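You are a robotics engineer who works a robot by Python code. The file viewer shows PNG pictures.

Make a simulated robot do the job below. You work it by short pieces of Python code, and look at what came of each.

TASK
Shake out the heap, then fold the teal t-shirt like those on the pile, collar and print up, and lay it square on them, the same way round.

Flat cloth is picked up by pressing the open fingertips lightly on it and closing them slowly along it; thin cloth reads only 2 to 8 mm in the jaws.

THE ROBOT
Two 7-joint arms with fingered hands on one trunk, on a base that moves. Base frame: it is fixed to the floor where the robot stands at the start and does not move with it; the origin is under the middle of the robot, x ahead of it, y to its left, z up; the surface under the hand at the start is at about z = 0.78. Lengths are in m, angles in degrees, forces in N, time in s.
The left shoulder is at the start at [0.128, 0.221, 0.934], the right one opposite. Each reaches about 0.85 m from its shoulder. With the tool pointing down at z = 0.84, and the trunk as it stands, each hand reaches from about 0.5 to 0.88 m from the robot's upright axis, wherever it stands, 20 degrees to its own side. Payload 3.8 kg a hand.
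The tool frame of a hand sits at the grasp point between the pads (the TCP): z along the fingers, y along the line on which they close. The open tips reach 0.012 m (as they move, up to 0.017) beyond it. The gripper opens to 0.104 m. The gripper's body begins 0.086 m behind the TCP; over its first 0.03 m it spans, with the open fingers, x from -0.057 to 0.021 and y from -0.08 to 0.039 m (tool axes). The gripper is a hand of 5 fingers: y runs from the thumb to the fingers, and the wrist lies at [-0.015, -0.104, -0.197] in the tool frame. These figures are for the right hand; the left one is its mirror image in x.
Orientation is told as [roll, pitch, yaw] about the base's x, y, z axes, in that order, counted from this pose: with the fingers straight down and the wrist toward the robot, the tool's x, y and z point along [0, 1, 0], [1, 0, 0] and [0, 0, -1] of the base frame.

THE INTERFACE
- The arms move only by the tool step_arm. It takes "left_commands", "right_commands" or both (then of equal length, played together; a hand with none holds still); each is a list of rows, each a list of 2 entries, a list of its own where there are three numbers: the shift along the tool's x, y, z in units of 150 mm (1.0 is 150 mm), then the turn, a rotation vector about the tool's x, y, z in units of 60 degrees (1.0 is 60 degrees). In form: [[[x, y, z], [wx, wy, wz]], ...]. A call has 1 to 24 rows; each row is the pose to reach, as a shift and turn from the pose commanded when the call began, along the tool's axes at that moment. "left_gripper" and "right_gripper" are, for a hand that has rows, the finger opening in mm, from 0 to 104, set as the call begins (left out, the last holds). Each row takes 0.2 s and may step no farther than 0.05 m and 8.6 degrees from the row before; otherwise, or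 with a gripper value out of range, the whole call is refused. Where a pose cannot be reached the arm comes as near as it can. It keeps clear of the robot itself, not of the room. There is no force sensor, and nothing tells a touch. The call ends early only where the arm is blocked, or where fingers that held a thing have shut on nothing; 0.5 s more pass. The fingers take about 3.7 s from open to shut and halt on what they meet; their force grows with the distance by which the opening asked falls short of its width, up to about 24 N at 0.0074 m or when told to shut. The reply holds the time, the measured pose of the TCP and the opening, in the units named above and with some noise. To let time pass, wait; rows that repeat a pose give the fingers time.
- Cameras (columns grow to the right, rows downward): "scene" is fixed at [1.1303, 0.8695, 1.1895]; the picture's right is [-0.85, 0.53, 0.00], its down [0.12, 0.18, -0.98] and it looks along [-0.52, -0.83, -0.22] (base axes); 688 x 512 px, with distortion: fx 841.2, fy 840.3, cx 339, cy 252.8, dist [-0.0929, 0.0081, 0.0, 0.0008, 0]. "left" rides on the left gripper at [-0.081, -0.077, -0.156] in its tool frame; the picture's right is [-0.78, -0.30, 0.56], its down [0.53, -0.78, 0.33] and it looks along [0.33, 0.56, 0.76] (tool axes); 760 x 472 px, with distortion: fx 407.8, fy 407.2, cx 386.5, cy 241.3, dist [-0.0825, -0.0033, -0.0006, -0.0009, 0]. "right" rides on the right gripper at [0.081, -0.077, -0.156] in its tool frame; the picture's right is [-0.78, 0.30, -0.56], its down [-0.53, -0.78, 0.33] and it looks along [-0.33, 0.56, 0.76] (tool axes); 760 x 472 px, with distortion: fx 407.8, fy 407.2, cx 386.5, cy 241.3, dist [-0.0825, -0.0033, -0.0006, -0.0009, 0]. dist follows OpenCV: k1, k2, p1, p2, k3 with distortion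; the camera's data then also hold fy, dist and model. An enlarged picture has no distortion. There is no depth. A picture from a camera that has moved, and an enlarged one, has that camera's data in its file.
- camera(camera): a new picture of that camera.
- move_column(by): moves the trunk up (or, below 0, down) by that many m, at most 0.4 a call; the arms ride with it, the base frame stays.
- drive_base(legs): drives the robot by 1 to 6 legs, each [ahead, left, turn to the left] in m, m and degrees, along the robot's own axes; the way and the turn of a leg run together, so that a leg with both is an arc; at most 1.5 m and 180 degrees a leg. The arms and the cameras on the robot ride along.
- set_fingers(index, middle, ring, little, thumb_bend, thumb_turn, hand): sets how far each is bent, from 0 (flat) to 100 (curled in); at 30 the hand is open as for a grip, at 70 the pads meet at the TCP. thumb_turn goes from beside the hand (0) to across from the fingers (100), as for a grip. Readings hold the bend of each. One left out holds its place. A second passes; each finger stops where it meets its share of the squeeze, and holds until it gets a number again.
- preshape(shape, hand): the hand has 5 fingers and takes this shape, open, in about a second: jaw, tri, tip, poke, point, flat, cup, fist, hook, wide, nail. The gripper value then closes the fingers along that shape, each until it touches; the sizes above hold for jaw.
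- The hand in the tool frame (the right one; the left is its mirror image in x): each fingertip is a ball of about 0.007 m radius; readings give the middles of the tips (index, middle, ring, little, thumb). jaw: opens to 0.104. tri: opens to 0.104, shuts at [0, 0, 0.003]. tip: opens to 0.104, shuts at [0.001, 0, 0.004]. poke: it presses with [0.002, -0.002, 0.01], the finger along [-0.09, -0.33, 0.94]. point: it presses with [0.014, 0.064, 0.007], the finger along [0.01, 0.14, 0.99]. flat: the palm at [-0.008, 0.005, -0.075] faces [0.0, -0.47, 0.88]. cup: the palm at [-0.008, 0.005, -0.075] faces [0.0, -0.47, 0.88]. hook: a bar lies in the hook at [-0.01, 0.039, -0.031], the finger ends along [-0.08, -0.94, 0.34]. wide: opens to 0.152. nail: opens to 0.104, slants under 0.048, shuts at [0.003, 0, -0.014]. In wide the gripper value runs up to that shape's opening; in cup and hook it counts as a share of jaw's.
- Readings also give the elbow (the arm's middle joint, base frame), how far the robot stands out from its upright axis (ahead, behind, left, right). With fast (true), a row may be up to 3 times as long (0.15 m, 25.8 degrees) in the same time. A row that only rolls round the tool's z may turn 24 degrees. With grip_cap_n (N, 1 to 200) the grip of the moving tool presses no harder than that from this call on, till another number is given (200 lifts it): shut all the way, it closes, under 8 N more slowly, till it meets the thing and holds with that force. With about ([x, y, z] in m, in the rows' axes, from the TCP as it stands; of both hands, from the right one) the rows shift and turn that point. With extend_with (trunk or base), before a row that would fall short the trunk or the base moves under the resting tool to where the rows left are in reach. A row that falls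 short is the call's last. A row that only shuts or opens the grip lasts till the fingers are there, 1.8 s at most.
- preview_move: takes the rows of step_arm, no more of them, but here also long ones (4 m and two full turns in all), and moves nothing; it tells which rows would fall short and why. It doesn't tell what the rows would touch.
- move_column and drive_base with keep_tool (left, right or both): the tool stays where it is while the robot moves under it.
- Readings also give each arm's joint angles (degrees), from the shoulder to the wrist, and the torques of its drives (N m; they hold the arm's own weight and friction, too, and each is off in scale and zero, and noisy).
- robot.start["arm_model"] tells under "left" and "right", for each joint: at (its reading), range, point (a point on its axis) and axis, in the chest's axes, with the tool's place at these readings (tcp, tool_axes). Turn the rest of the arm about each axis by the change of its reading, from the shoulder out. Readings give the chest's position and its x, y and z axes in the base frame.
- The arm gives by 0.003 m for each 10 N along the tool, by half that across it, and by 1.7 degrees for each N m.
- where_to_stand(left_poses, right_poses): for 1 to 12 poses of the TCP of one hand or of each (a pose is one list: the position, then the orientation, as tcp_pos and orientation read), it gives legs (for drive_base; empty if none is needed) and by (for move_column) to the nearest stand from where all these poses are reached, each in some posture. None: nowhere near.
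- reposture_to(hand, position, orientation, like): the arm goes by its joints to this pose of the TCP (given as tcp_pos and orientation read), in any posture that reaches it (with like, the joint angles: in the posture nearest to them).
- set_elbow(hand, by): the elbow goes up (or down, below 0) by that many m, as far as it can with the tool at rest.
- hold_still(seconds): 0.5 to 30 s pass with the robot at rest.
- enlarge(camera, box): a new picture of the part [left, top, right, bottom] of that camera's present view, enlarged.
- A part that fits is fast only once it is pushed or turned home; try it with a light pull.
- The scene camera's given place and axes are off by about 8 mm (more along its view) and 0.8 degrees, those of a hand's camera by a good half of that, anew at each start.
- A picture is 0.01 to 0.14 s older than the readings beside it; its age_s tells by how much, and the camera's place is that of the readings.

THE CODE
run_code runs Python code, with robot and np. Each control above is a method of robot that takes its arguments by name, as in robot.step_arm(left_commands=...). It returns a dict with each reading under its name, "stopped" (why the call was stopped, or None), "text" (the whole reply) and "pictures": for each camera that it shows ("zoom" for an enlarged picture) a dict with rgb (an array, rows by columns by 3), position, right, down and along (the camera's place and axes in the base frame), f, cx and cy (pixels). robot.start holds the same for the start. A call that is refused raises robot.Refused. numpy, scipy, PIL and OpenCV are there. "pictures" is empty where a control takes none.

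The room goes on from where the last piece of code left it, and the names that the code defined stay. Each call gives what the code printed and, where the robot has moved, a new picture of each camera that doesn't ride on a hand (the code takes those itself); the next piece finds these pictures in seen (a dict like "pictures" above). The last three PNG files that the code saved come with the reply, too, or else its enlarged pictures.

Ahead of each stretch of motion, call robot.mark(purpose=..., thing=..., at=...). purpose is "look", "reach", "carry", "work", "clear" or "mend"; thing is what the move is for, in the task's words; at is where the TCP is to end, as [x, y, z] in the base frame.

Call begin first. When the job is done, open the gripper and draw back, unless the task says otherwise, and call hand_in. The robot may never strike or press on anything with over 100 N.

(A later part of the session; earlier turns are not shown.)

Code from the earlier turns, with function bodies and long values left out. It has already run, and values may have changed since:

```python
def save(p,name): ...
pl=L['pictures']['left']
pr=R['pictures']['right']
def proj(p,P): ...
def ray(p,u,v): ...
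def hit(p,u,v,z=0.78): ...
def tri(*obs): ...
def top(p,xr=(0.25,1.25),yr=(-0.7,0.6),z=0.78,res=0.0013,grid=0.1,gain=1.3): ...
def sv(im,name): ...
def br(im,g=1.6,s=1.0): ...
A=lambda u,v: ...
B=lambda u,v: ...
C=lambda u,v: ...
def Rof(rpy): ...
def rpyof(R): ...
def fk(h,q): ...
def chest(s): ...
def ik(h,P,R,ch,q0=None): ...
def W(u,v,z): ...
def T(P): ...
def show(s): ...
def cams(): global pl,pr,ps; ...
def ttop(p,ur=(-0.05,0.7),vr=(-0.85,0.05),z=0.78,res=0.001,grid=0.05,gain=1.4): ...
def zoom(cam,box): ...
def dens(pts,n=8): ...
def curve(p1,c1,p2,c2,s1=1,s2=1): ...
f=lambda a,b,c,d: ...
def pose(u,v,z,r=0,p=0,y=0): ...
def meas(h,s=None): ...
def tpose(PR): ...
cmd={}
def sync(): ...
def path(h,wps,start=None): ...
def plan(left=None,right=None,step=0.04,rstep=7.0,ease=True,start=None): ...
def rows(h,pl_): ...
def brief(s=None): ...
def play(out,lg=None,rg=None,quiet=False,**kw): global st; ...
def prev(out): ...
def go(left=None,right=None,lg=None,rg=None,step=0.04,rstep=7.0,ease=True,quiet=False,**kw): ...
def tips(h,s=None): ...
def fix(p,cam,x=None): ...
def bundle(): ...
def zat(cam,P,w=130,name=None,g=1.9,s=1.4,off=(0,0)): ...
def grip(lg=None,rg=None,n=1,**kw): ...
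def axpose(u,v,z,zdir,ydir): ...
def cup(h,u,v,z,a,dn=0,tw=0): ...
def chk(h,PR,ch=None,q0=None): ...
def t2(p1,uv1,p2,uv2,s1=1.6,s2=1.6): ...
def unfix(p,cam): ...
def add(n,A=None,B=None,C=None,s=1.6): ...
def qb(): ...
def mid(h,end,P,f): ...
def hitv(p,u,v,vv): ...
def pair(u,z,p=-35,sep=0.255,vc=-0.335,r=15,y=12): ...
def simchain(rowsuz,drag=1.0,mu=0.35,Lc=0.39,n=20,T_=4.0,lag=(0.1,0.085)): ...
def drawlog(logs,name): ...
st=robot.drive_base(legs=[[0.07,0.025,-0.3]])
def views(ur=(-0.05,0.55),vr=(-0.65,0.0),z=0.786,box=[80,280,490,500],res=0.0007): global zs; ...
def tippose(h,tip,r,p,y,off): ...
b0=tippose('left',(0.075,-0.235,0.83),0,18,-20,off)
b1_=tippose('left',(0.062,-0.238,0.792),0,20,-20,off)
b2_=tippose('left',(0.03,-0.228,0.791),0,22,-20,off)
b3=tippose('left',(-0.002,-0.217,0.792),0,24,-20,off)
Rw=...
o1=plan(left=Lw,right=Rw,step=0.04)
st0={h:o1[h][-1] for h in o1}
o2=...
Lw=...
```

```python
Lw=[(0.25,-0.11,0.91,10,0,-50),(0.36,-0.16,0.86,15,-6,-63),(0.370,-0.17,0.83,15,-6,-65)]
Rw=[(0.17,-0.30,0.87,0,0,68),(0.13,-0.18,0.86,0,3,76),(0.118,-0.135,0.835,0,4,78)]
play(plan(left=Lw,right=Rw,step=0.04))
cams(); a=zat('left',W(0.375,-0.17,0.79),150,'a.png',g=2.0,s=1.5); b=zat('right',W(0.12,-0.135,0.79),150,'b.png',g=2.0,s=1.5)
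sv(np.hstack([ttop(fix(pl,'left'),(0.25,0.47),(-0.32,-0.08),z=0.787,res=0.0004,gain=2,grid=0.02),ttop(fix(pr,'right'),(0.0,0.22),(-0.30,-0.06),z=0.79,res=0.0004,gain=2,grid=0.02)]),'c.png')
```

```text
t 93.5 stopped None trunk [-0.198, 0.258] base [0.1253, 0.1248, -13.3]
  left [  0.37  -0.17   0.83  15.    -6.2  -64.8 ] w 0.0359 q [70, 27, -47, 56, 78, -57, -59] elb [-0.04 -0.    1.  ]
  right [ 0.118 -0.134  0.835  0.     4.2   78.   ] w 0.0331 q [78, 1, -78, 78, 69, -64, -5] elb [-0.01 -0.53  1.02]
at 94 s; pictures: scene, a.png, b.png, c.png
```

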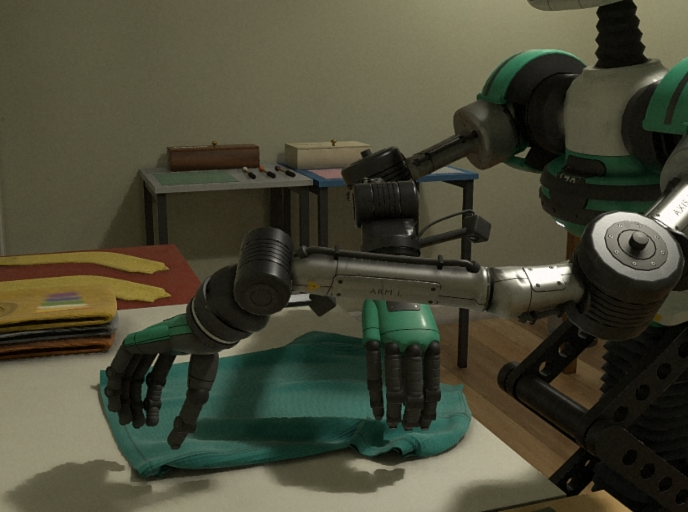

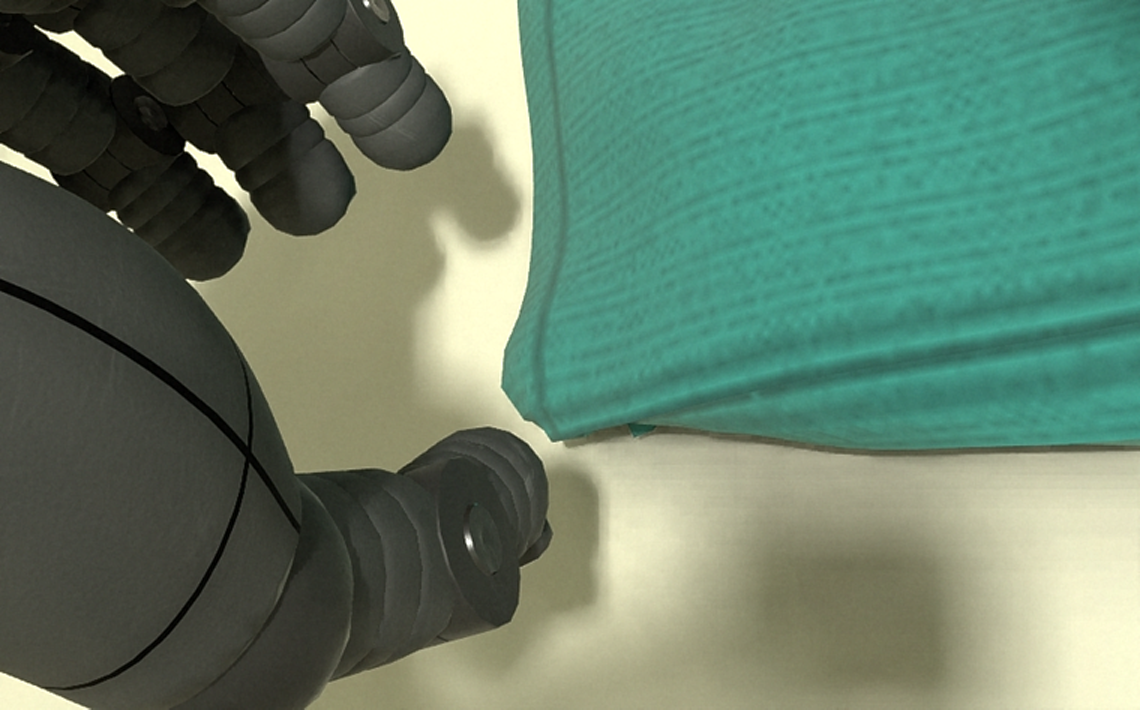

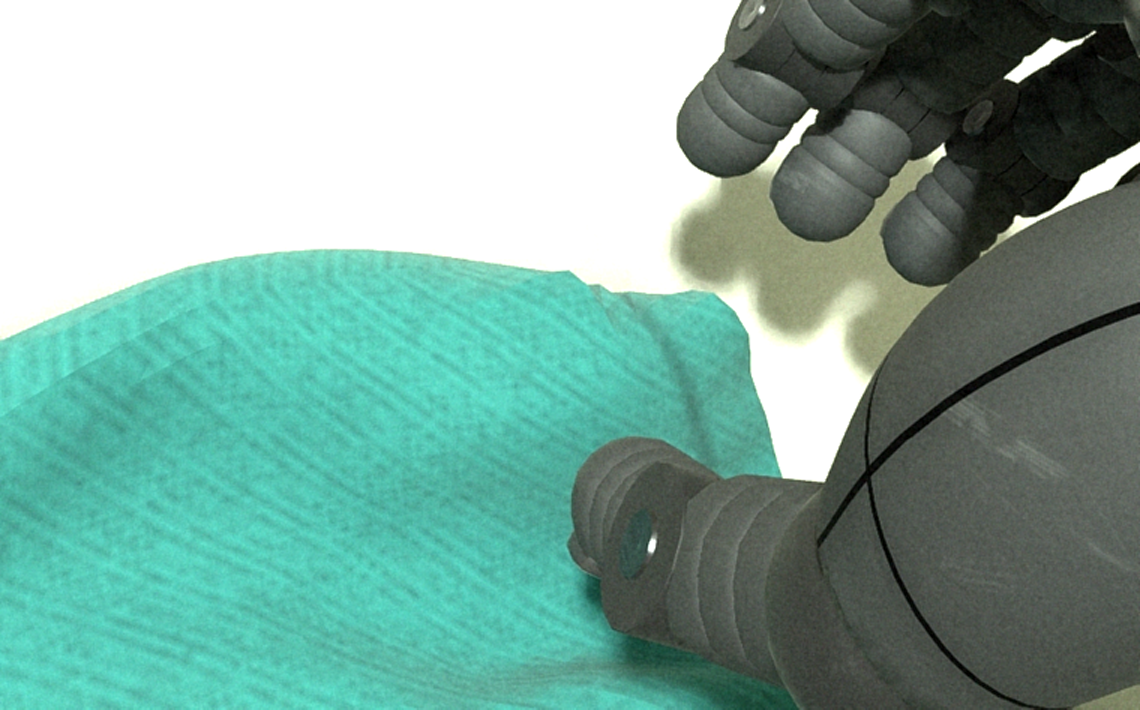

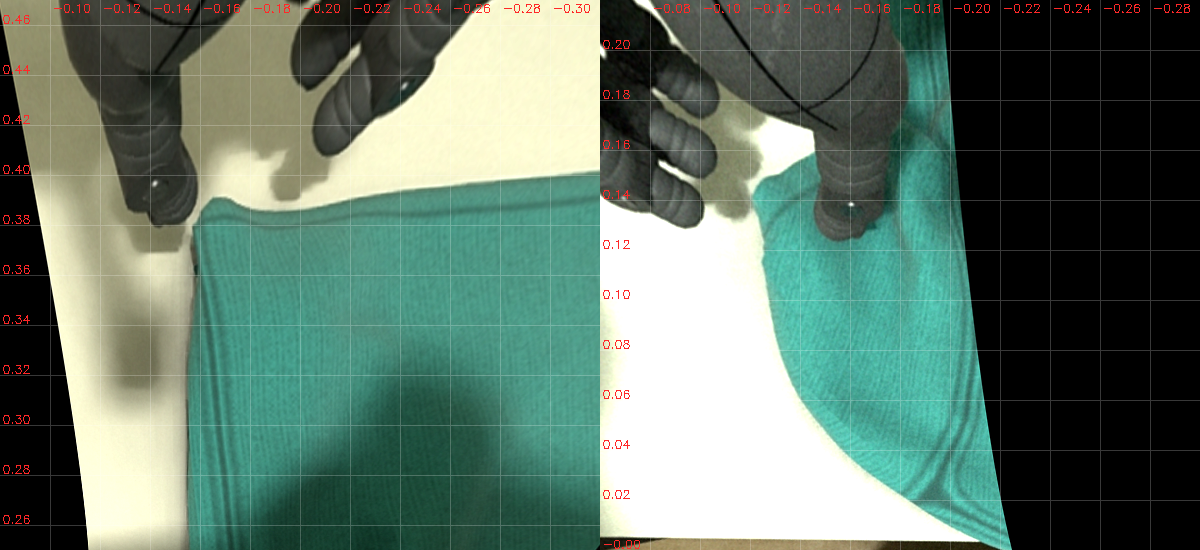

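```python
tq=(st['left_joint torques'][0],st['right_joint torques'][0])
go(left=[(0.355,-0.166,0.808,15,-6,-67),(0.353,-0.166,0.789,15,-6,-68)],right=[(0.113,-0.132,0.81,0,4,79),(0.112,-0.132,0.789,0,4,80)],step=0.014)
print(tq,st['left_joint torques'][0],st['right_joint torques'][0])
cams(); a=zat('left',cmd['left'][0],130,'a.png',g=2.0,s=1.2); b=zat('right',cmd['right'][0],130,'b.png',g=2.0,s=1.2); sv(br(zoom('scene',[100,350,480,500])['rgb'],1.8,1.6),'c.png')
```

```text
t 94.8 stopped None trunk [-0.198, 0.258] base [0.1253, 0.1248, -13.3]
  left [  0.352  -0.166   0.792  15.1    -6.2   -67.9  ] w 0.0361 q [65, 28, -46, 57, 80, -56, -65] elb [-0.05  0.    0.98]
  right [ 0.112 -0.131  0.792 -0.1    3.5   80.   ] w 0.0331 q [74, 1, -80, 76, 67, -59, -9] elb [-0.02 -0.53  0.99]
(16.65, 14.52) 15.27 12.14
at 95 s; pictures: scene, a.png, b.png, c.png
```

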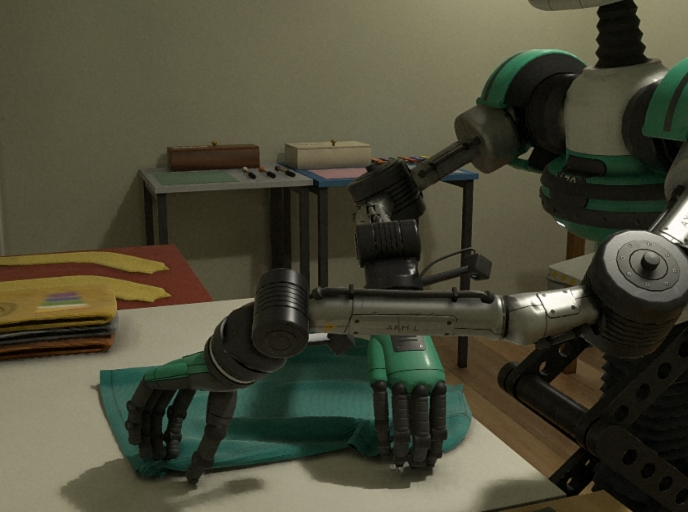

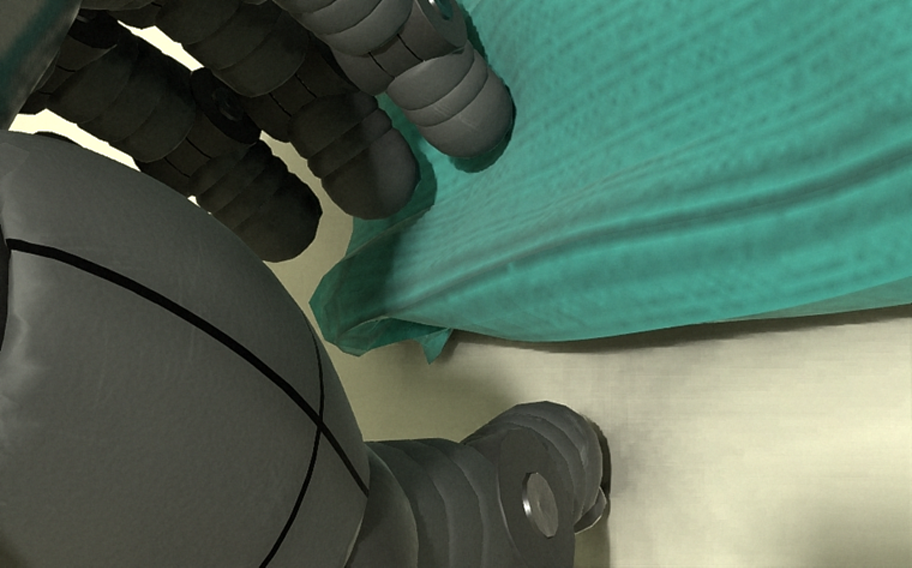

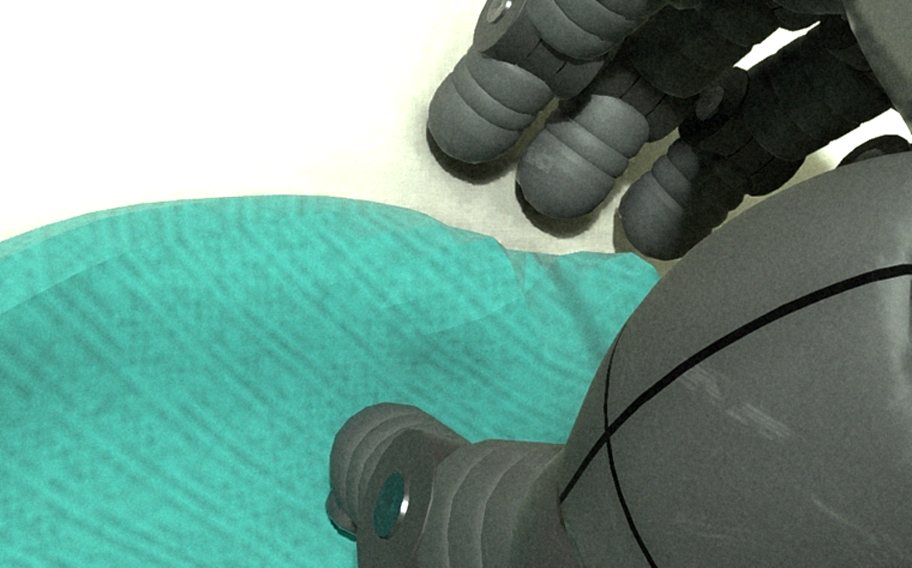

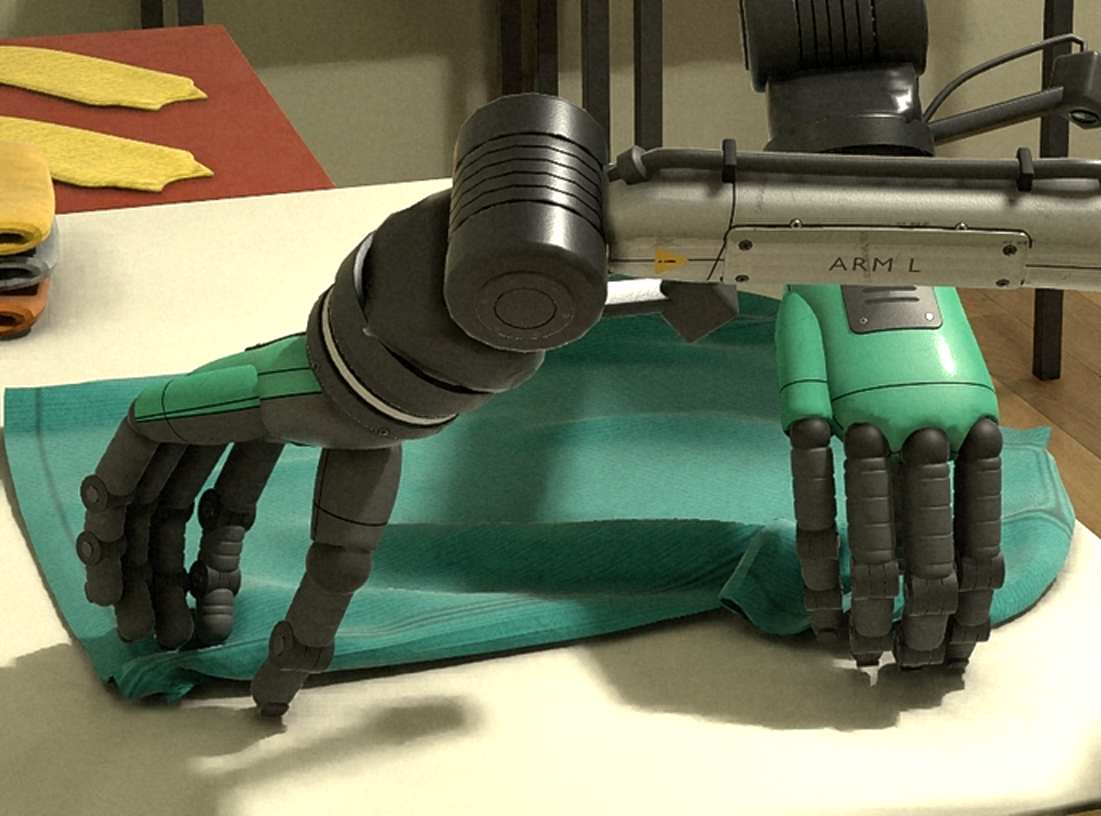

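```python
grip(lg=0,rg=0,quiet=True); print(st['left_fingertips'],st['right_fingertips'])
def arc(p0,p1,H,rp0,rp1,n=6,z0=None):
    out=[]
    for k in range(1,n+1):
        t=np.pi*k/n; s=(1-np.cos(t))/2
        p=np.array(p0)+(np.array(p1)-p0)*s; p[2]+=H*np.sin(t)
        out.append(tuple(p)+tuple(np.array(rp0)+(np.array(rp1)-rp0)*k/n))
    return out
Lw=arc((0.353,-0.166,0.79),(0.356,-0.264,0.806),0.034,(15,-6,-68),(17,10,-68))
Rw=arc((0.112,-0.132,0.79),(0.118,-0.318,0.812),0.072,(0,4,80),(0,-20,80))
o=plan(left=Lw,right=Rw,step=0.022); print(len(o['left'])); r=prev(o)
if 'every row' in r['text']:
    robot.mark(purpose='work',thing='fold the left side of the teal t-shirt in',at=W(0.356,-0.264,0.806).tolist())
    play(o)
    cams(); sv(np.hstack([ttop(fix(pl,'left'),(-0.05,0.47),(-0.5,-0.1),z=0.787,res=0.0007,gain=2,grid=0.02),ttop(fix(pr,'right'),(-0.05,0.47),(-0.5,-0.1),z=0.787,res=0.0007,gain=2,grid=0.02)]),'a.png')
    zs=fix(zoom('scene',[80,300,490,500]),'scene'); sv(br(zs['rgb'],1.8,1.6),'c.png'); save(pr,'r.png')
```

```text
[[-0.0057, 0.004, 0.0053], [0.0074, 0.0044, 0.0039], [0.0278, 0.0006, -0.0007], [0.0417, 0.0023, -0.0127], [0.0001, -0.0077, 0.004]] [[0.0065, 0.005, 0.0059], [-0.0125, 0.003, 0.0045], [-0.0289, -0.0005, 0.0002], [-0.0428, 0.0024, -0.0119], [-0.0006, -0.0073, 0.004]]
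12
every row is in reach
left fingertips at the last pose, as now bent (base frame): [[0.815, 0.025, 0.8], [0.828, 0.026, 0.805], [0.845, 0.031, 0.815], [0.856, 0.028, 0.83], [0.818, 0.037, 0.804]]
right fingertips at the last pose, as now bent (base frame): [[0.572, 0.042, 0.81], [0.587, 0.032, 0.81], [0.6, 0.021, 0.812], [0.613, 0.013, 0.824], [0.572, 0.028, 0.806]]
t 100.3 stopped None trunk [-0.198, 0.258] base [0.1253, 0.1248, -13.3]
  left [  0.356  -0.264   0.806  17.1     9.8   -67.9  ] w 0.0 q [77, 13, -60, 50, 64, -62, -46] elb [-0.01 -0.07  1.02]
  right [  0.118  -0.318   0.812   0.1   -20.     79.9  ] w 0.0 q [56, 44, -64, 106, 91, -42, -39] elb [-0.11 -0.74  0.97]
at 100 s; pictures: scene, a.png, c.png, r.png
```

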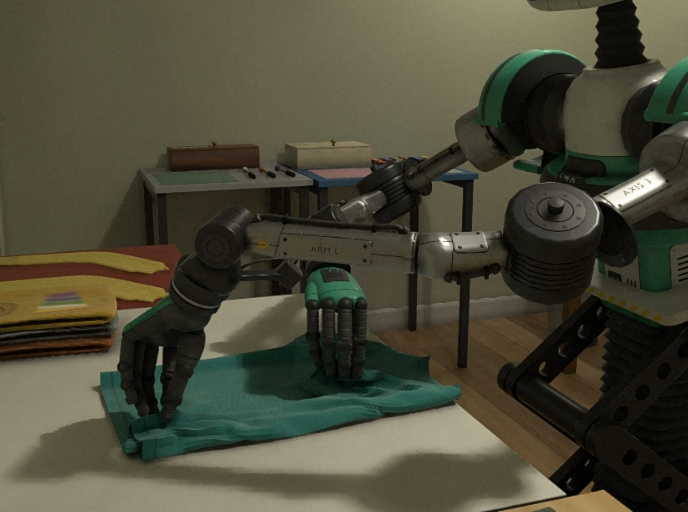

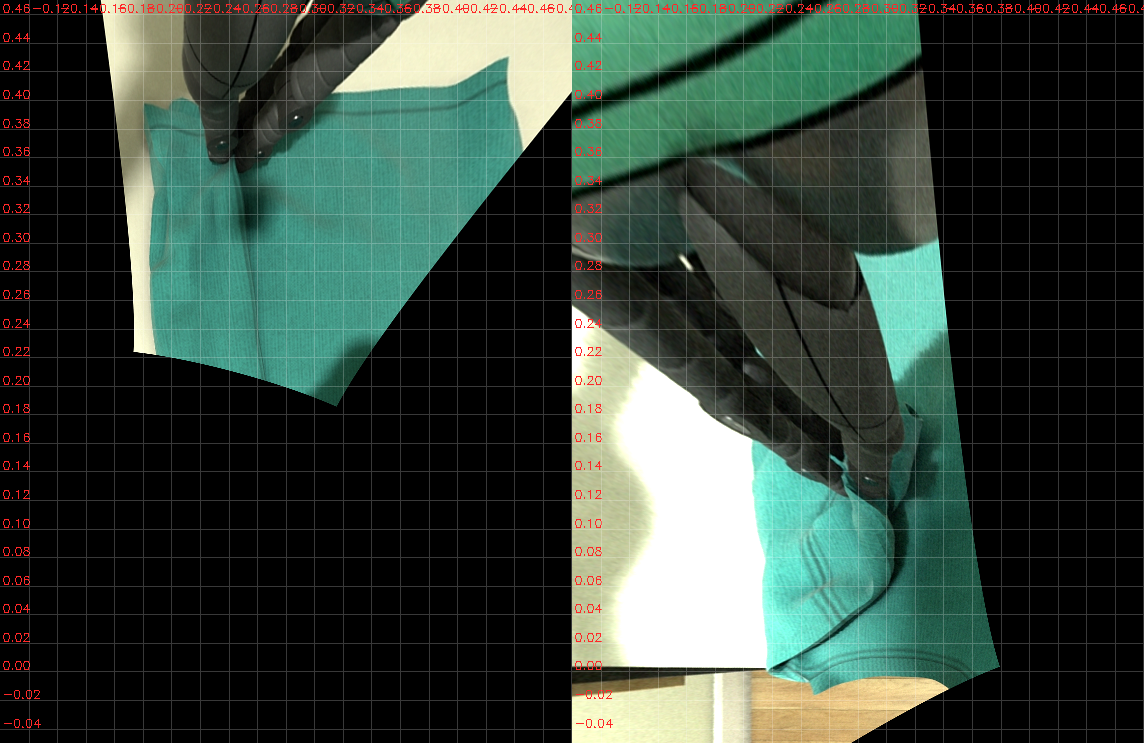

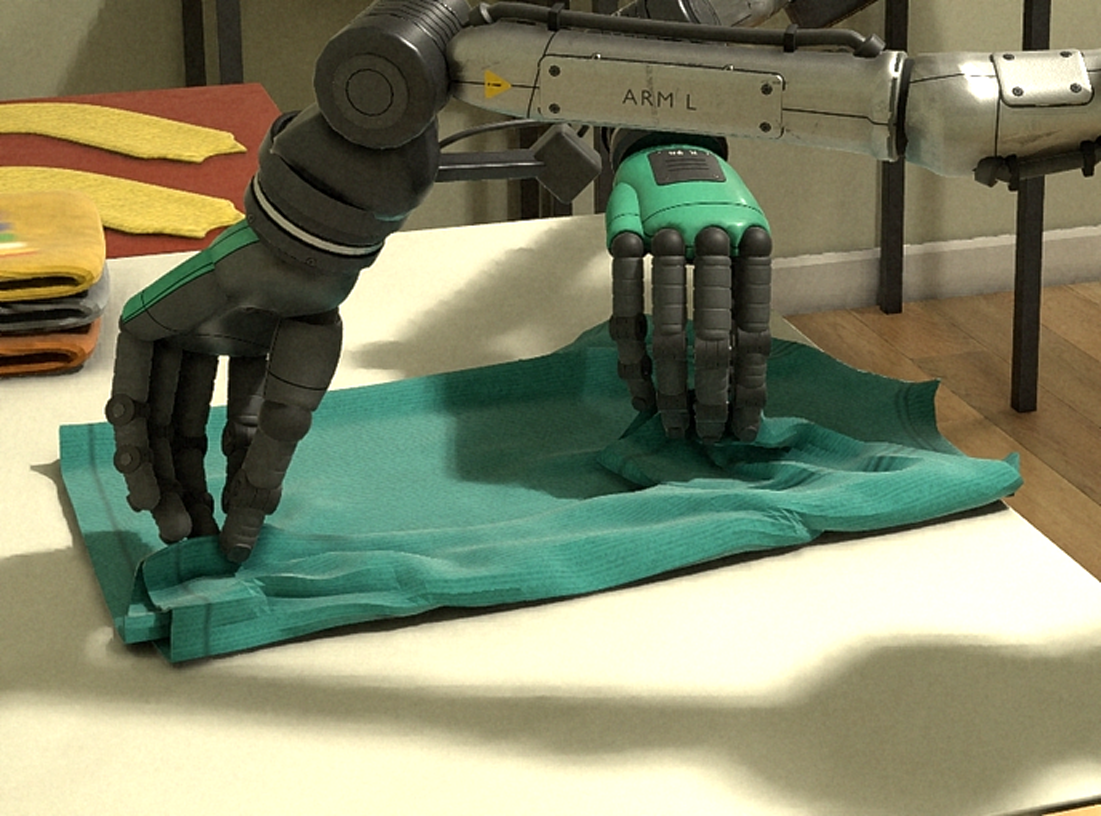

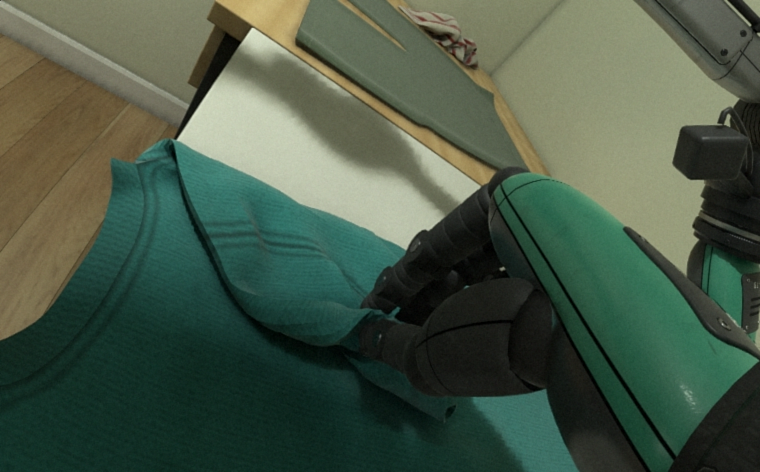

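```python
o=plan(left=[(0.357,-0.282,0.811,18,10,-68),(0.358,-0.300,0.803,19,10,-68)],right=[(0.118,-0.323,0.813,0,-20,80),(0.118,-0.328,0.808,0,-20,80)],step=0.012); r=prev(o)
def ttop2(ur,vr,z=0.787,res=0.0007,name='a.png',g=2):
    sv(np.hstack([ttop(fix(pl,'left'),ur,vr,z=z,res=res,gain=g,grid=0.05),ttop(fix(pr,'right'),ur,vr,z=z,res=res,gain=g,grid=0.05)]),name)
if 'every row' in r['text']:
    play(o)
    cams(); ttop2((-0.05,0.47),(-0.55,-0.15))
    zs=fix(zoom('scene',[80,300,490,500]),'scene'); sv(br(zs['rgb'],1.8,1.6),'c.png'); sv(ttop(zs,(-0.05,0.47),(-0.55,-0.15),z=0.78,res=0.0007,gain=1.6),'b.png')
```

```text
every row is in reach
left fingertips at the last pose, as now bent (base frame): [[0.808, -0.01, 0.796], [0.825, -0.009, 0.802], [0.838, -0.004, 0.813], [0.848, -0.008, 0.828], [0.814, 0.001, 0.802]]
right fingertips at the last pose, as now bent (base frame): [[0.571, 0.033, 0.806], [0.585, 0.022, 0.806], [0.598, 0.012, 0.809], [0.611, 0.004, 0.82], [0.57, 0.018, 0.802]]
t 101.6 stopped None trunk [-0.198, 0.258] base [0.1253, 0.1248, -13.3]
  left [  0.358  -0.3     0.803  19.     10.1   -68.   ] w 0.0 q [78, 8, -62, 46, 60, -60, -44] elb [-0.   -0.1   1.02]
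  right [  0.118  -0.328   0.808   0.1   -19.9    79.9  ] w 0.0 q [55, 45, -63, 106, 92, -42, -41] elb [-0.11 -0.74  0.97]
at 102 s; pictures: scene, a.png, c.png, b.png
```

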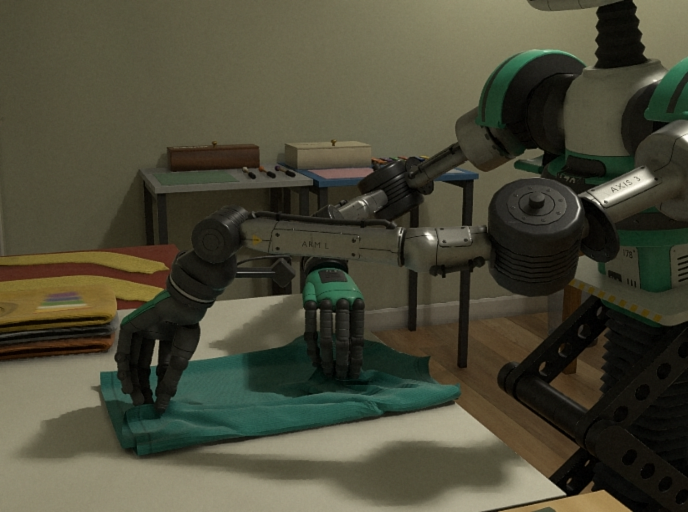

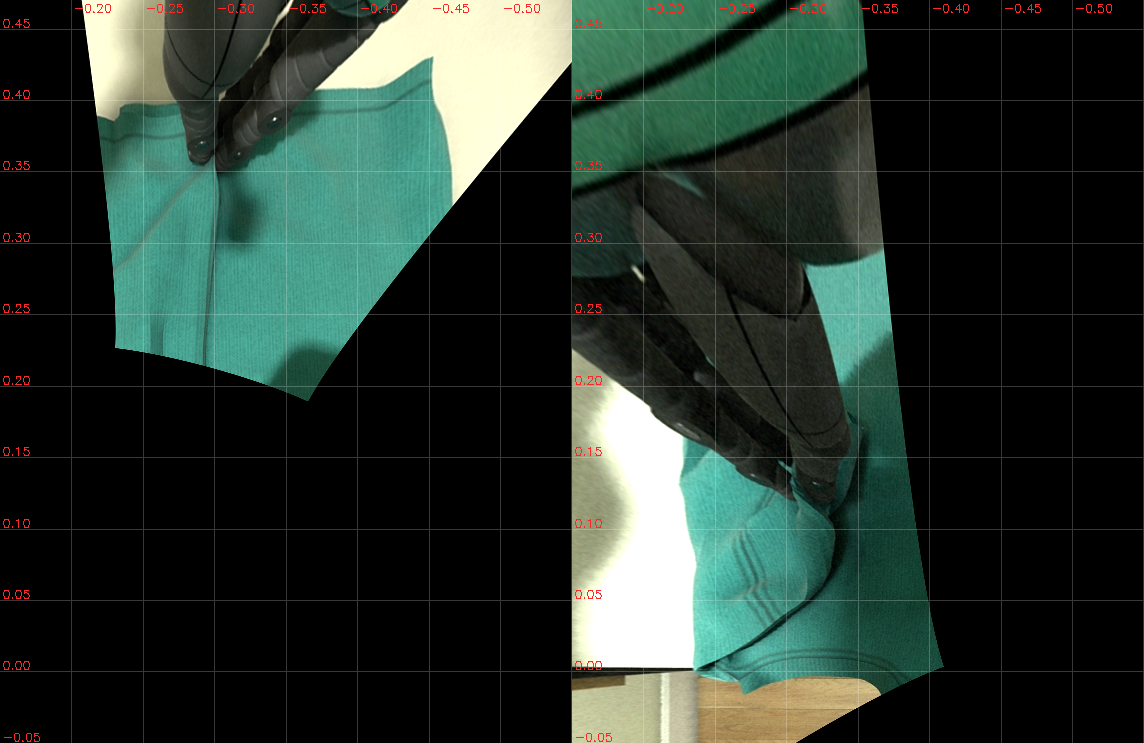

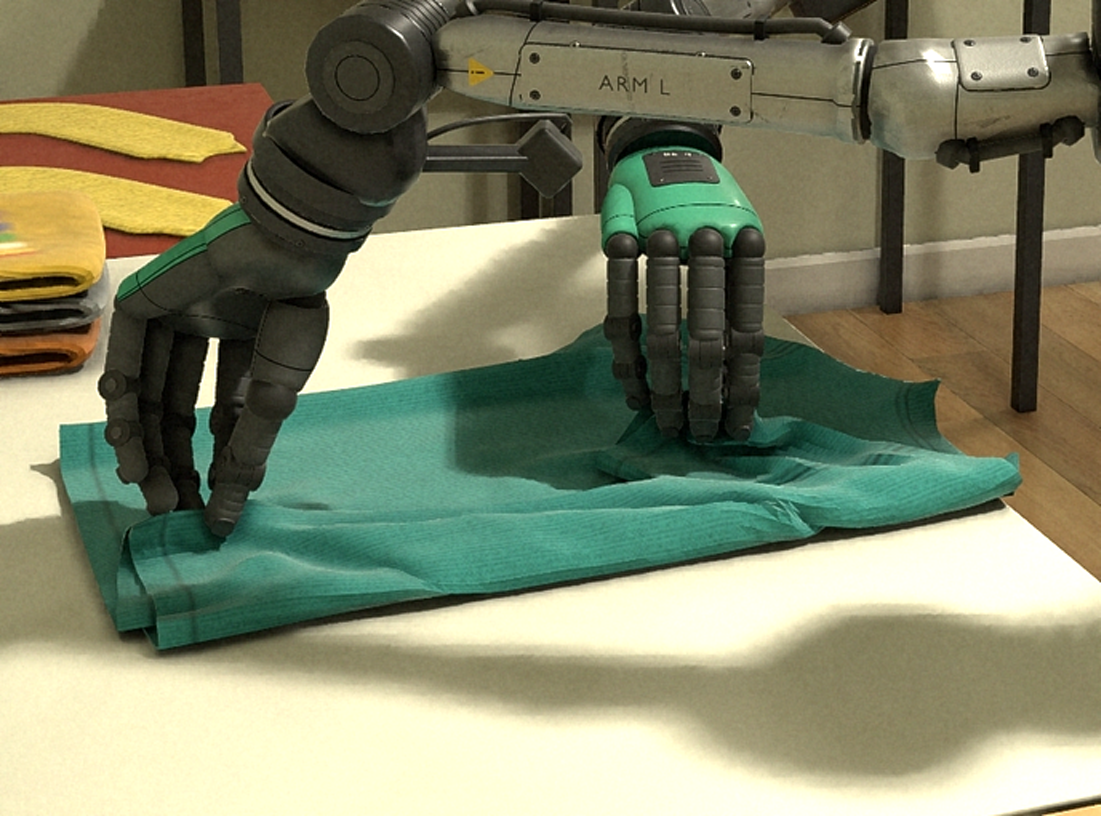

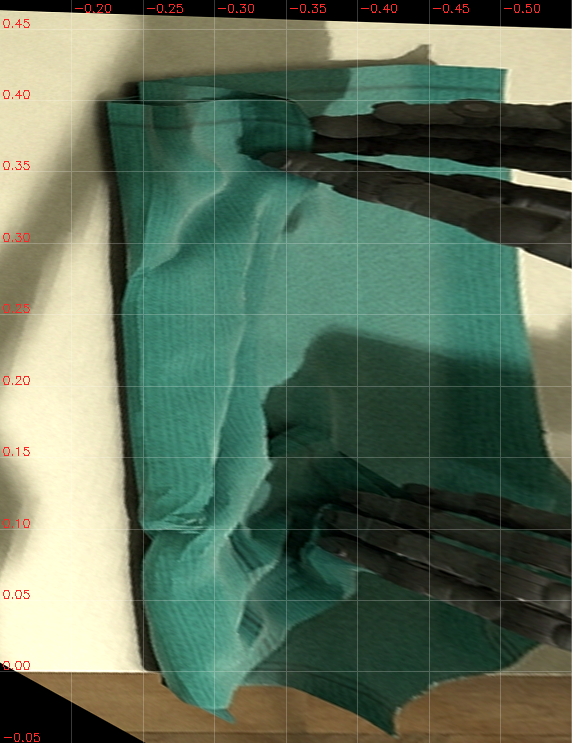

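```python
robot.mark(purpose='clear',thing='left side of the teal t-shirt',at=W(0.35,-0.32,0.85).tolist())
grip(lg=36,rg=36,quiet=True)
Lw=[(0.356,-0.318,0.815,19,10,-68),(0.33,-0.315,0.865,17,6,-66),(0.24,-0.26,0.90,10,3,-66),(0.15,-0.33,0.90,3,3,-72),(0.115,-0.48,0.875,0,4,-77),(0.11,-0.53,0.845,0,4,-78)]
Rw=[(0.118,-0.345,0.82,0,-20,80),(0.125,-0.41,0.875,0,-15,76),(0.19,-0.53,0.91,-4,-8,66),(0.31,-0.53,0.90,-12,-4,64),(0.365,-0.47,0.865,-15,-6,66),(0.37,-0.457,0.84,-15,-6,67)]
o=plan(left=Lw,right=Rw,step=0.04); print(len(o['left'])); r=prev(o)
if 'every row' in r['text']:
    robot.mark(purpose='reach',thing='right hem corner and sleeve of the teal t-shirt',at=W(0.37,-0.457,0.79).tolist())
    play(o)
    cams(); sv(np.hstack([ttop(fix(pr,'right'),(0.25,0.47),(-0.54,-0.30),z=0.787,res=0.0004,gain=2,grid=0.02),ttop(fix(pl,'left'),(0.0,0.22),(-0.60,-0.36),z=0.788,res=0.0004,gain=2,grid=0.02)]),'a.png')
    zs=fix(zoom('scene',[80,270,490,490]),'scene'); sv(br(zs['rgb'],1.8,1.6),'c.png'); b=zat('right',W(0.38,-0.46,0.79),150,'b.png',g=2.0,s=1.3)
```

```text
17
every row is in reach
left fingertips at the last pose, as now bent (base frame): [[0.51, -0.196, 0.84], [0.527, -0.197, 0.84], [0.543, -0.198, 0.844], [0.558, -0.202, 0.856], [0.518, -0.146, 0.845]]
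right fingertips at the last pose, as now bent (base frame): [[0.798, -0.139, 0.838], [0.811, -0.149, 0.842], [0.823, -0.157, 0.85], [0.831, -0.165, 0.866], [0.772, -0.183, 0.835]]
t 106.7 stopped None trunk [-0.198, 0.258] base [0.1253, 0.1248, -13.3]
  left [  0.11   -0.53    0.845   0.      3.9   -77.7  ] w 0.0361 q [71, 0, -69, 81, 61, -71, -6] elb [-0.02 -0.14  0.99]
  right [  0.369  -0.457   0.84  -15.     -6.     67.   ] w 0.0363 q [76, 26, -59, 56, 85, -54, -55] elb [-0.03 -0.66  1.02]
at 107 s; pictures: scene, a.png, c.png, b.png
```

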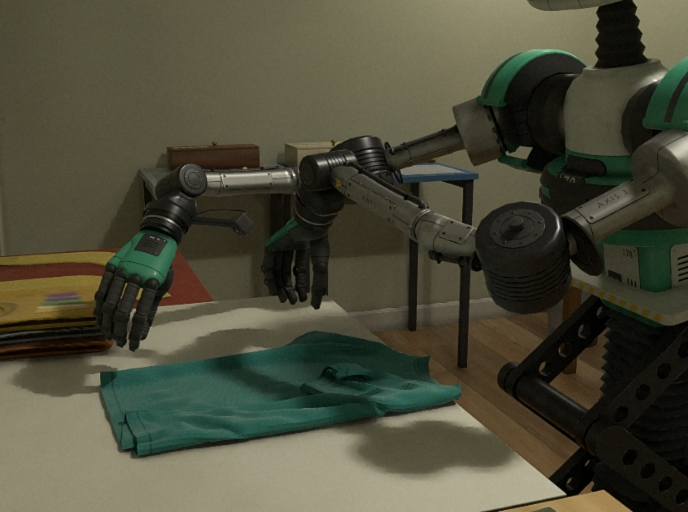

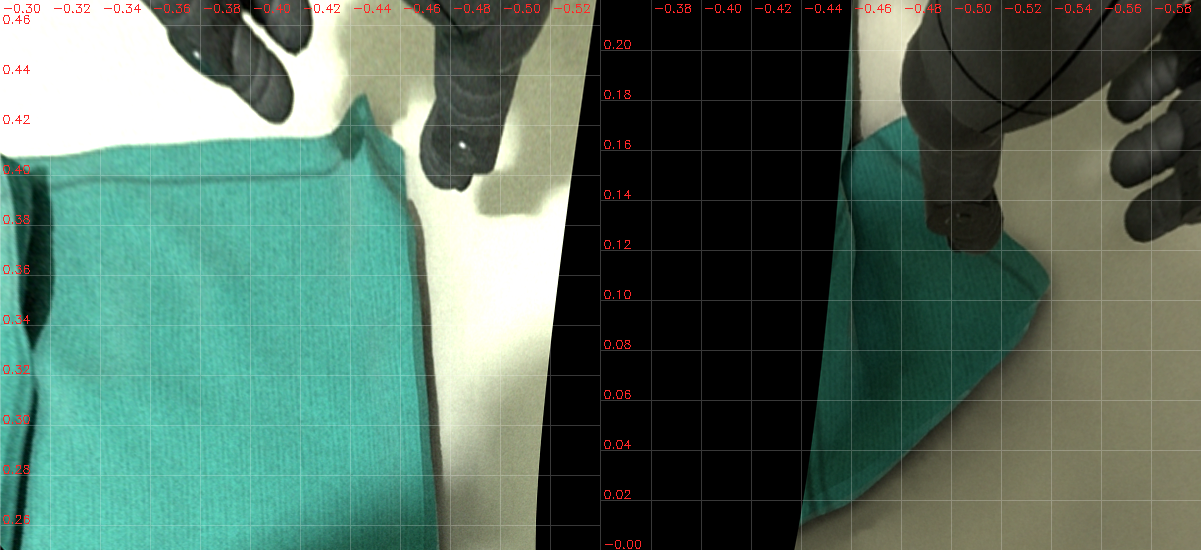

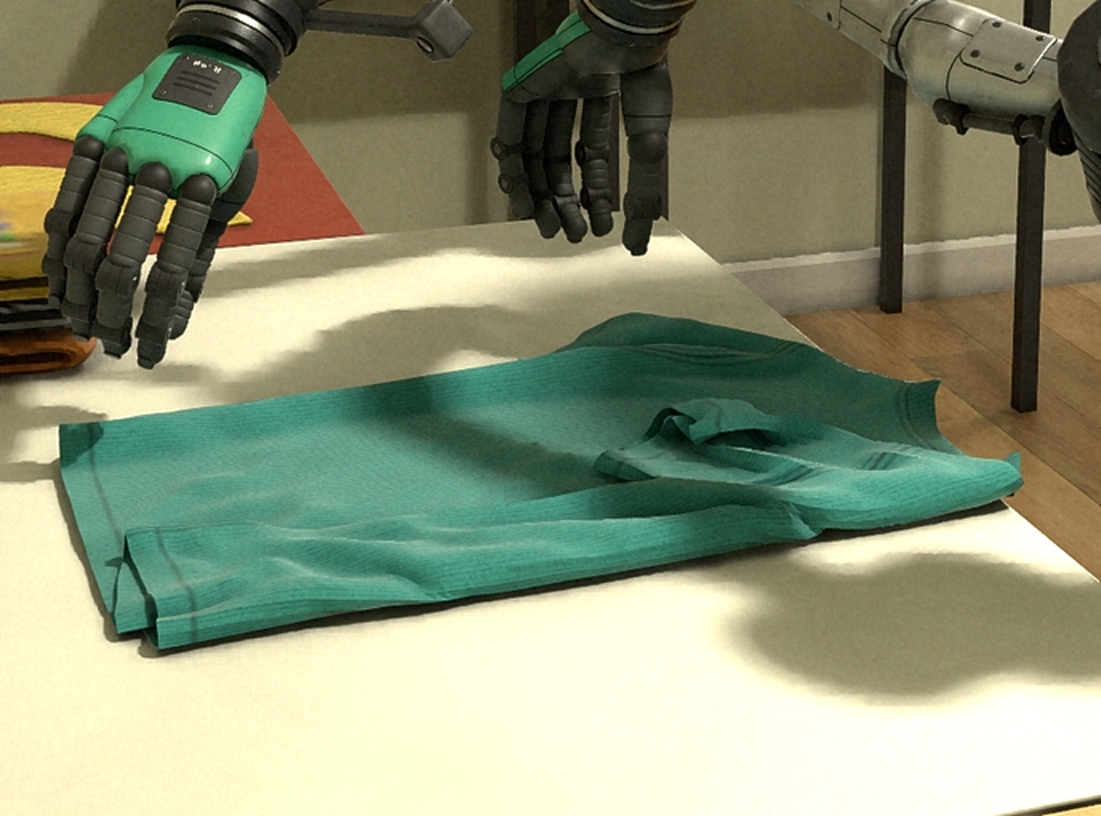

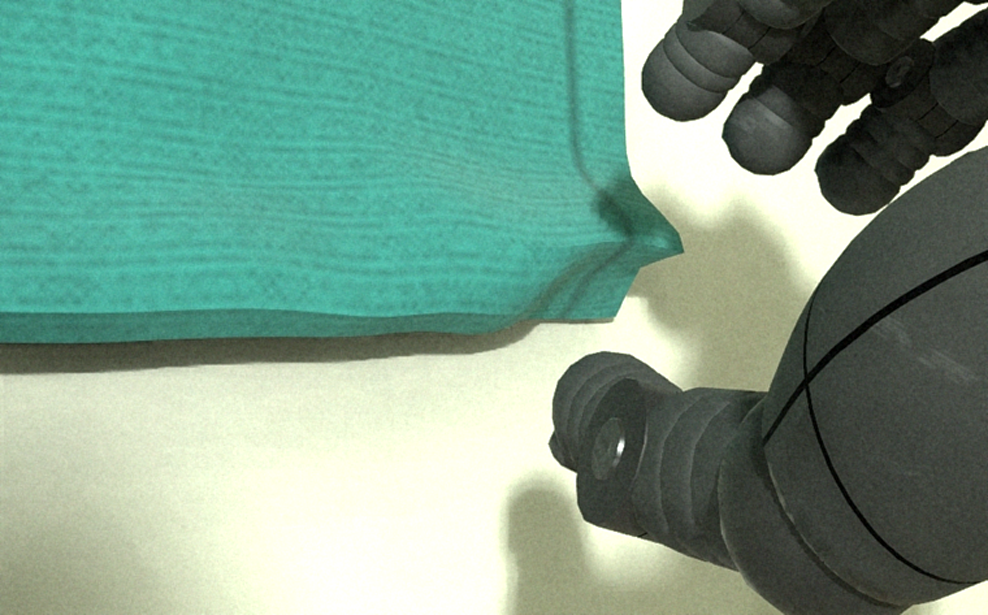

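```python
tq=(st['left_joint torques'][0],st['right_joint torques'][0])
go(right=[(0.374,-0.457,0.81,-15,-6,68),(0.375,-0.457,0.788,-15,-6,68)],left=[(0.111,-0.544,0.812,0,4,-80),(0.111,-0.545,0.788,0,4,-80)],step=0.016)
print(tq,st['left_joint torques'][0],st['right_joint torques'][0])
cams(); a=zat('left',cmd['left'][0],130,'a.png',g=2.4,s=1.2); b=zat('right',cmd['right'][0],130,'b.png',g=2.0,s=1.2)
```

```text
t 108.2 stopped None trunk [-0.198, 0.258] base [0.1252, 0.1248, -13.4]
  left [  0.11   -0.546   0.791   0.1     3.6   -79.7  ] w 0.0361 q [76, -1, -82, 74, 69, -58, -8] elb [-0.01 -0.15  1.  ]
  right [  0.373  -0.456   0.794 -15.     -5.9    67.8  ] w 0.037 q [73, 22, -58, 48, 87, -51, -64] elb [-0.02 -0.64  1.01]
(13.47, 17.86) 12.57 13.41
at 108 s; pictures: scene, a.png, b.png
```

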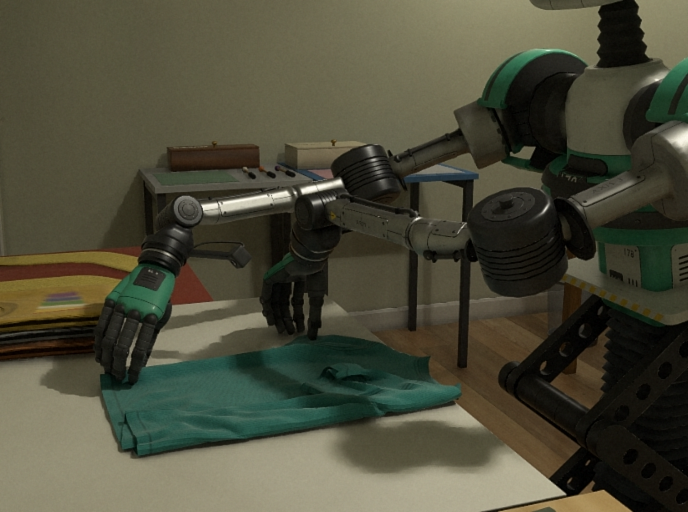

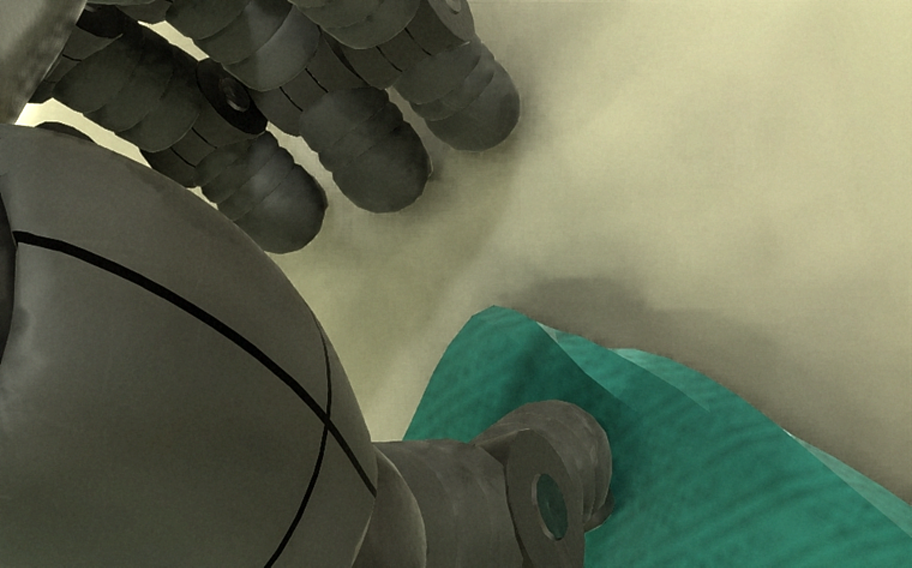

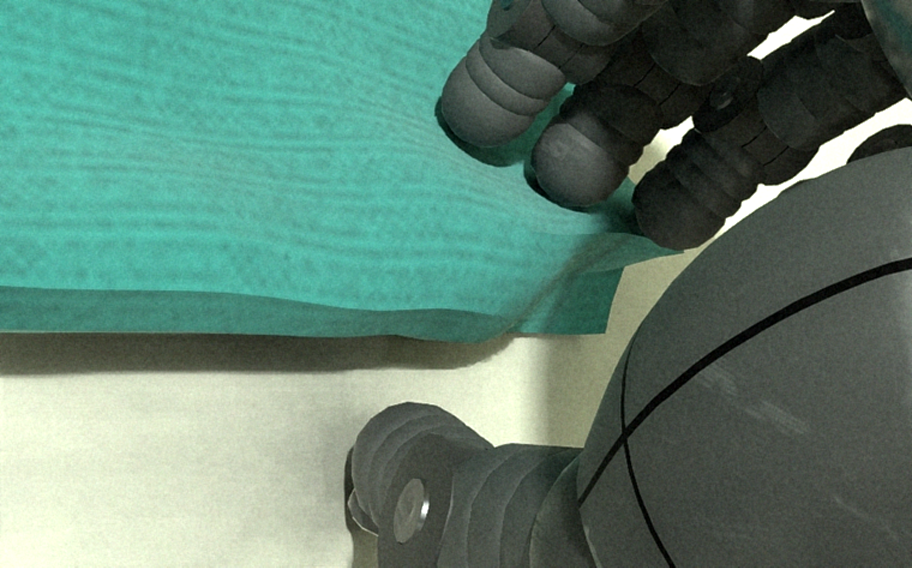

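```python
print(T(hit(a,497/1.2,308/1.2,0.79)))
Ls=[pose(0.111,v,0.788,0,4,-80) for v in (-0.5425,-0.539,-0.5355,-0.533,-0.532,-0.532,-0.532)]
play({'left':Ls,'right':[cmd['right']]*len(Ls)},lg=0,rg=0); print(st['left_fingertips'],st['right_fingertips'])
cams(); a=zat('left',cmd['left'][0],130,'a.png',g=2.4,s=1.0); b=zat('right',cmd['right'][0],130,'b.png',g=2.0,s=1.0)
Rw=arc((0.375,-0.457,0.79),(0.379,-0.325,0.806),0.04,(-15,-6,68),(-19,10,68))
Lw=arc((0.111,-0.532,0.79),(0.121,-0.292,0.822),0.088,(0,4,-80),(0,-20,-80))
o=plan(left=Lw,right=Rw,step=0.025); print(len(o['left'])); r=prev(o)
```

```text
[ 0.1046 -0.5387  0.79  ]
t 110.1 stopped None trunk [-0.198, 0.258] base [0.1253, 0.1248, -13.3]
  left [  0.11   -0.532   0.791   0.2     3.9   -79.7  ] w 0.0 q [76, 1, -82, 76, 69, -58, -8] elb [-0.01 -0.14  1.  ]
  right [  0.374  -0.456   0.793 -15.1    -5.9    67.8  ] w 0.0 q [73, 22, -58, 48, 87, -51, -64] elb [-0.02 -0.64  1.  ]
[[-0.0061, -0.0006, 0.0034], [0.0111, 0.001, 0.0053], [0.0278, 0.0012, 0.0001], [0.0434, 0.0017, -0.0119], [0.0002, -0.0075, 0.003]] [[0.0072, 0.0014, 0.004], [-0.0116, 0.0022, 0.005], [-0.0282, 0.0007, 0.0001], [-0.0428, 0.0015, -0.0123], [-0.0012, -0.0112, 0.0042]]
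14
every row is in reach
left fingertips at the last pose, as now bent (base frame): [[0.577, 0.056, 0.82], [0.59, 0.053, 0.819], [0.612, 0.055, 0.823], [0.627, 0.056, 0.835], [0.583, 0.062, 0.817]]
right fingertips at the last pose, as now bent (base frame): [[0.823, -0.032, 0.8], [0.834, -0.039, 0.804], [0.848, -0.049, 0.815], [0.86, -0.052, 0.831], [0.822, -0.044, 0.805]]
at 111 s; pictures: scene, a.png, b.png
```

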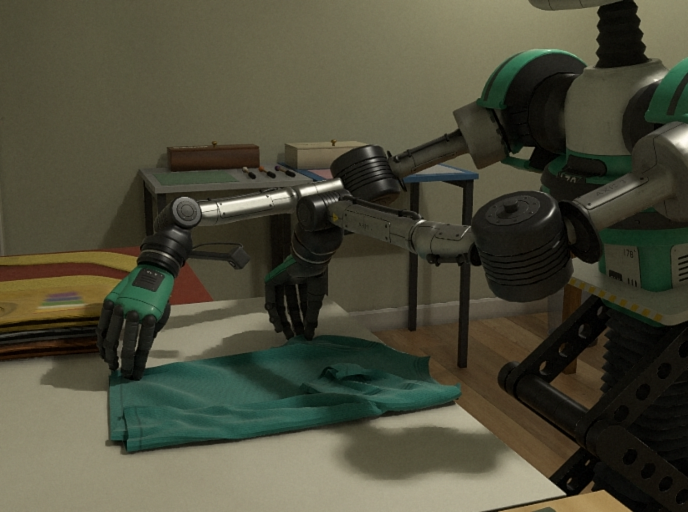

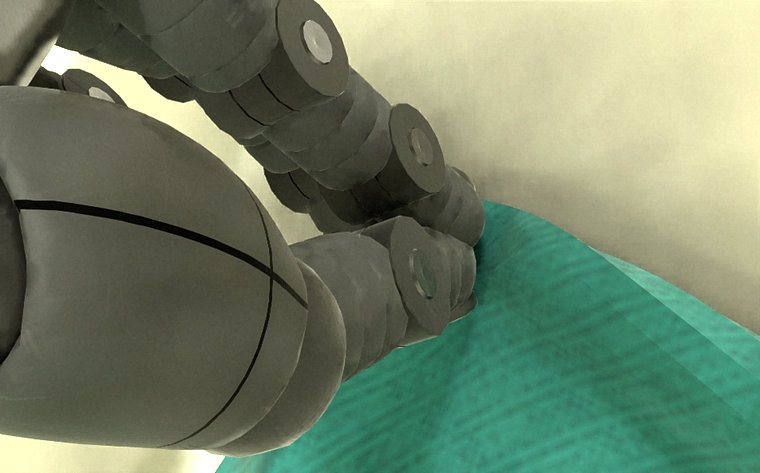

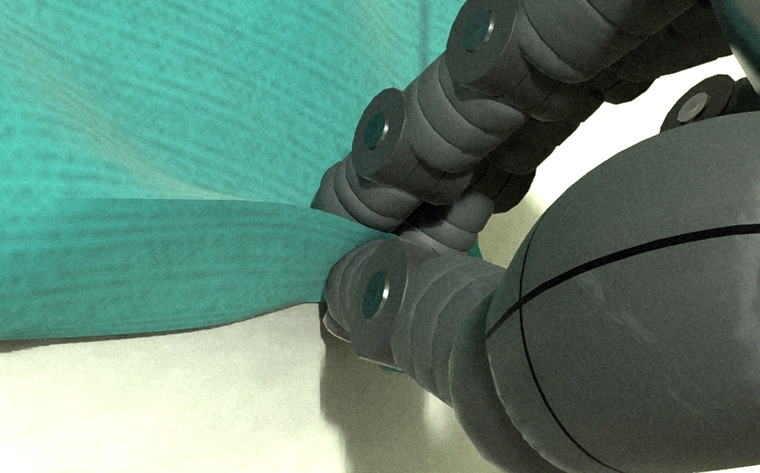

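```python
robot.mark(purpose='work',thing='fold the right side of the teal t-shirt in',at=W(0.121,-0.292,0.822).tolist())
go(left=[(0.111,-0.528,0.815,0,3,-80)],step=0.015)
cams(); a=zat('left',cmd['left'][0],170,'a.png',g=2.4,s=1.3); c=zat('scene',cmd['left'][0],58,'c.png',g=2.2,s=1.3)
```

```text
t 112.2 stopped None trunk [-0.198, 0.258] base [0.1253, 0.1248, -13.3]
  left [  0.11   -0.528   0.816   0.1     3.    -80.   ] w 0.0 q [77, 3, -80, 80, 70, -60, -7] elb [-0.01 -0.13  1.01]
  right [  0.375  -0.457   0.793 -15.1    -6.1    67.8  ] w 0.0 q [73, 22, -58, 47, 87, -51, -64] elb [-0.02 -0.64  1.  ]
at 113 s; pictures: scene, a.png, c.png
```

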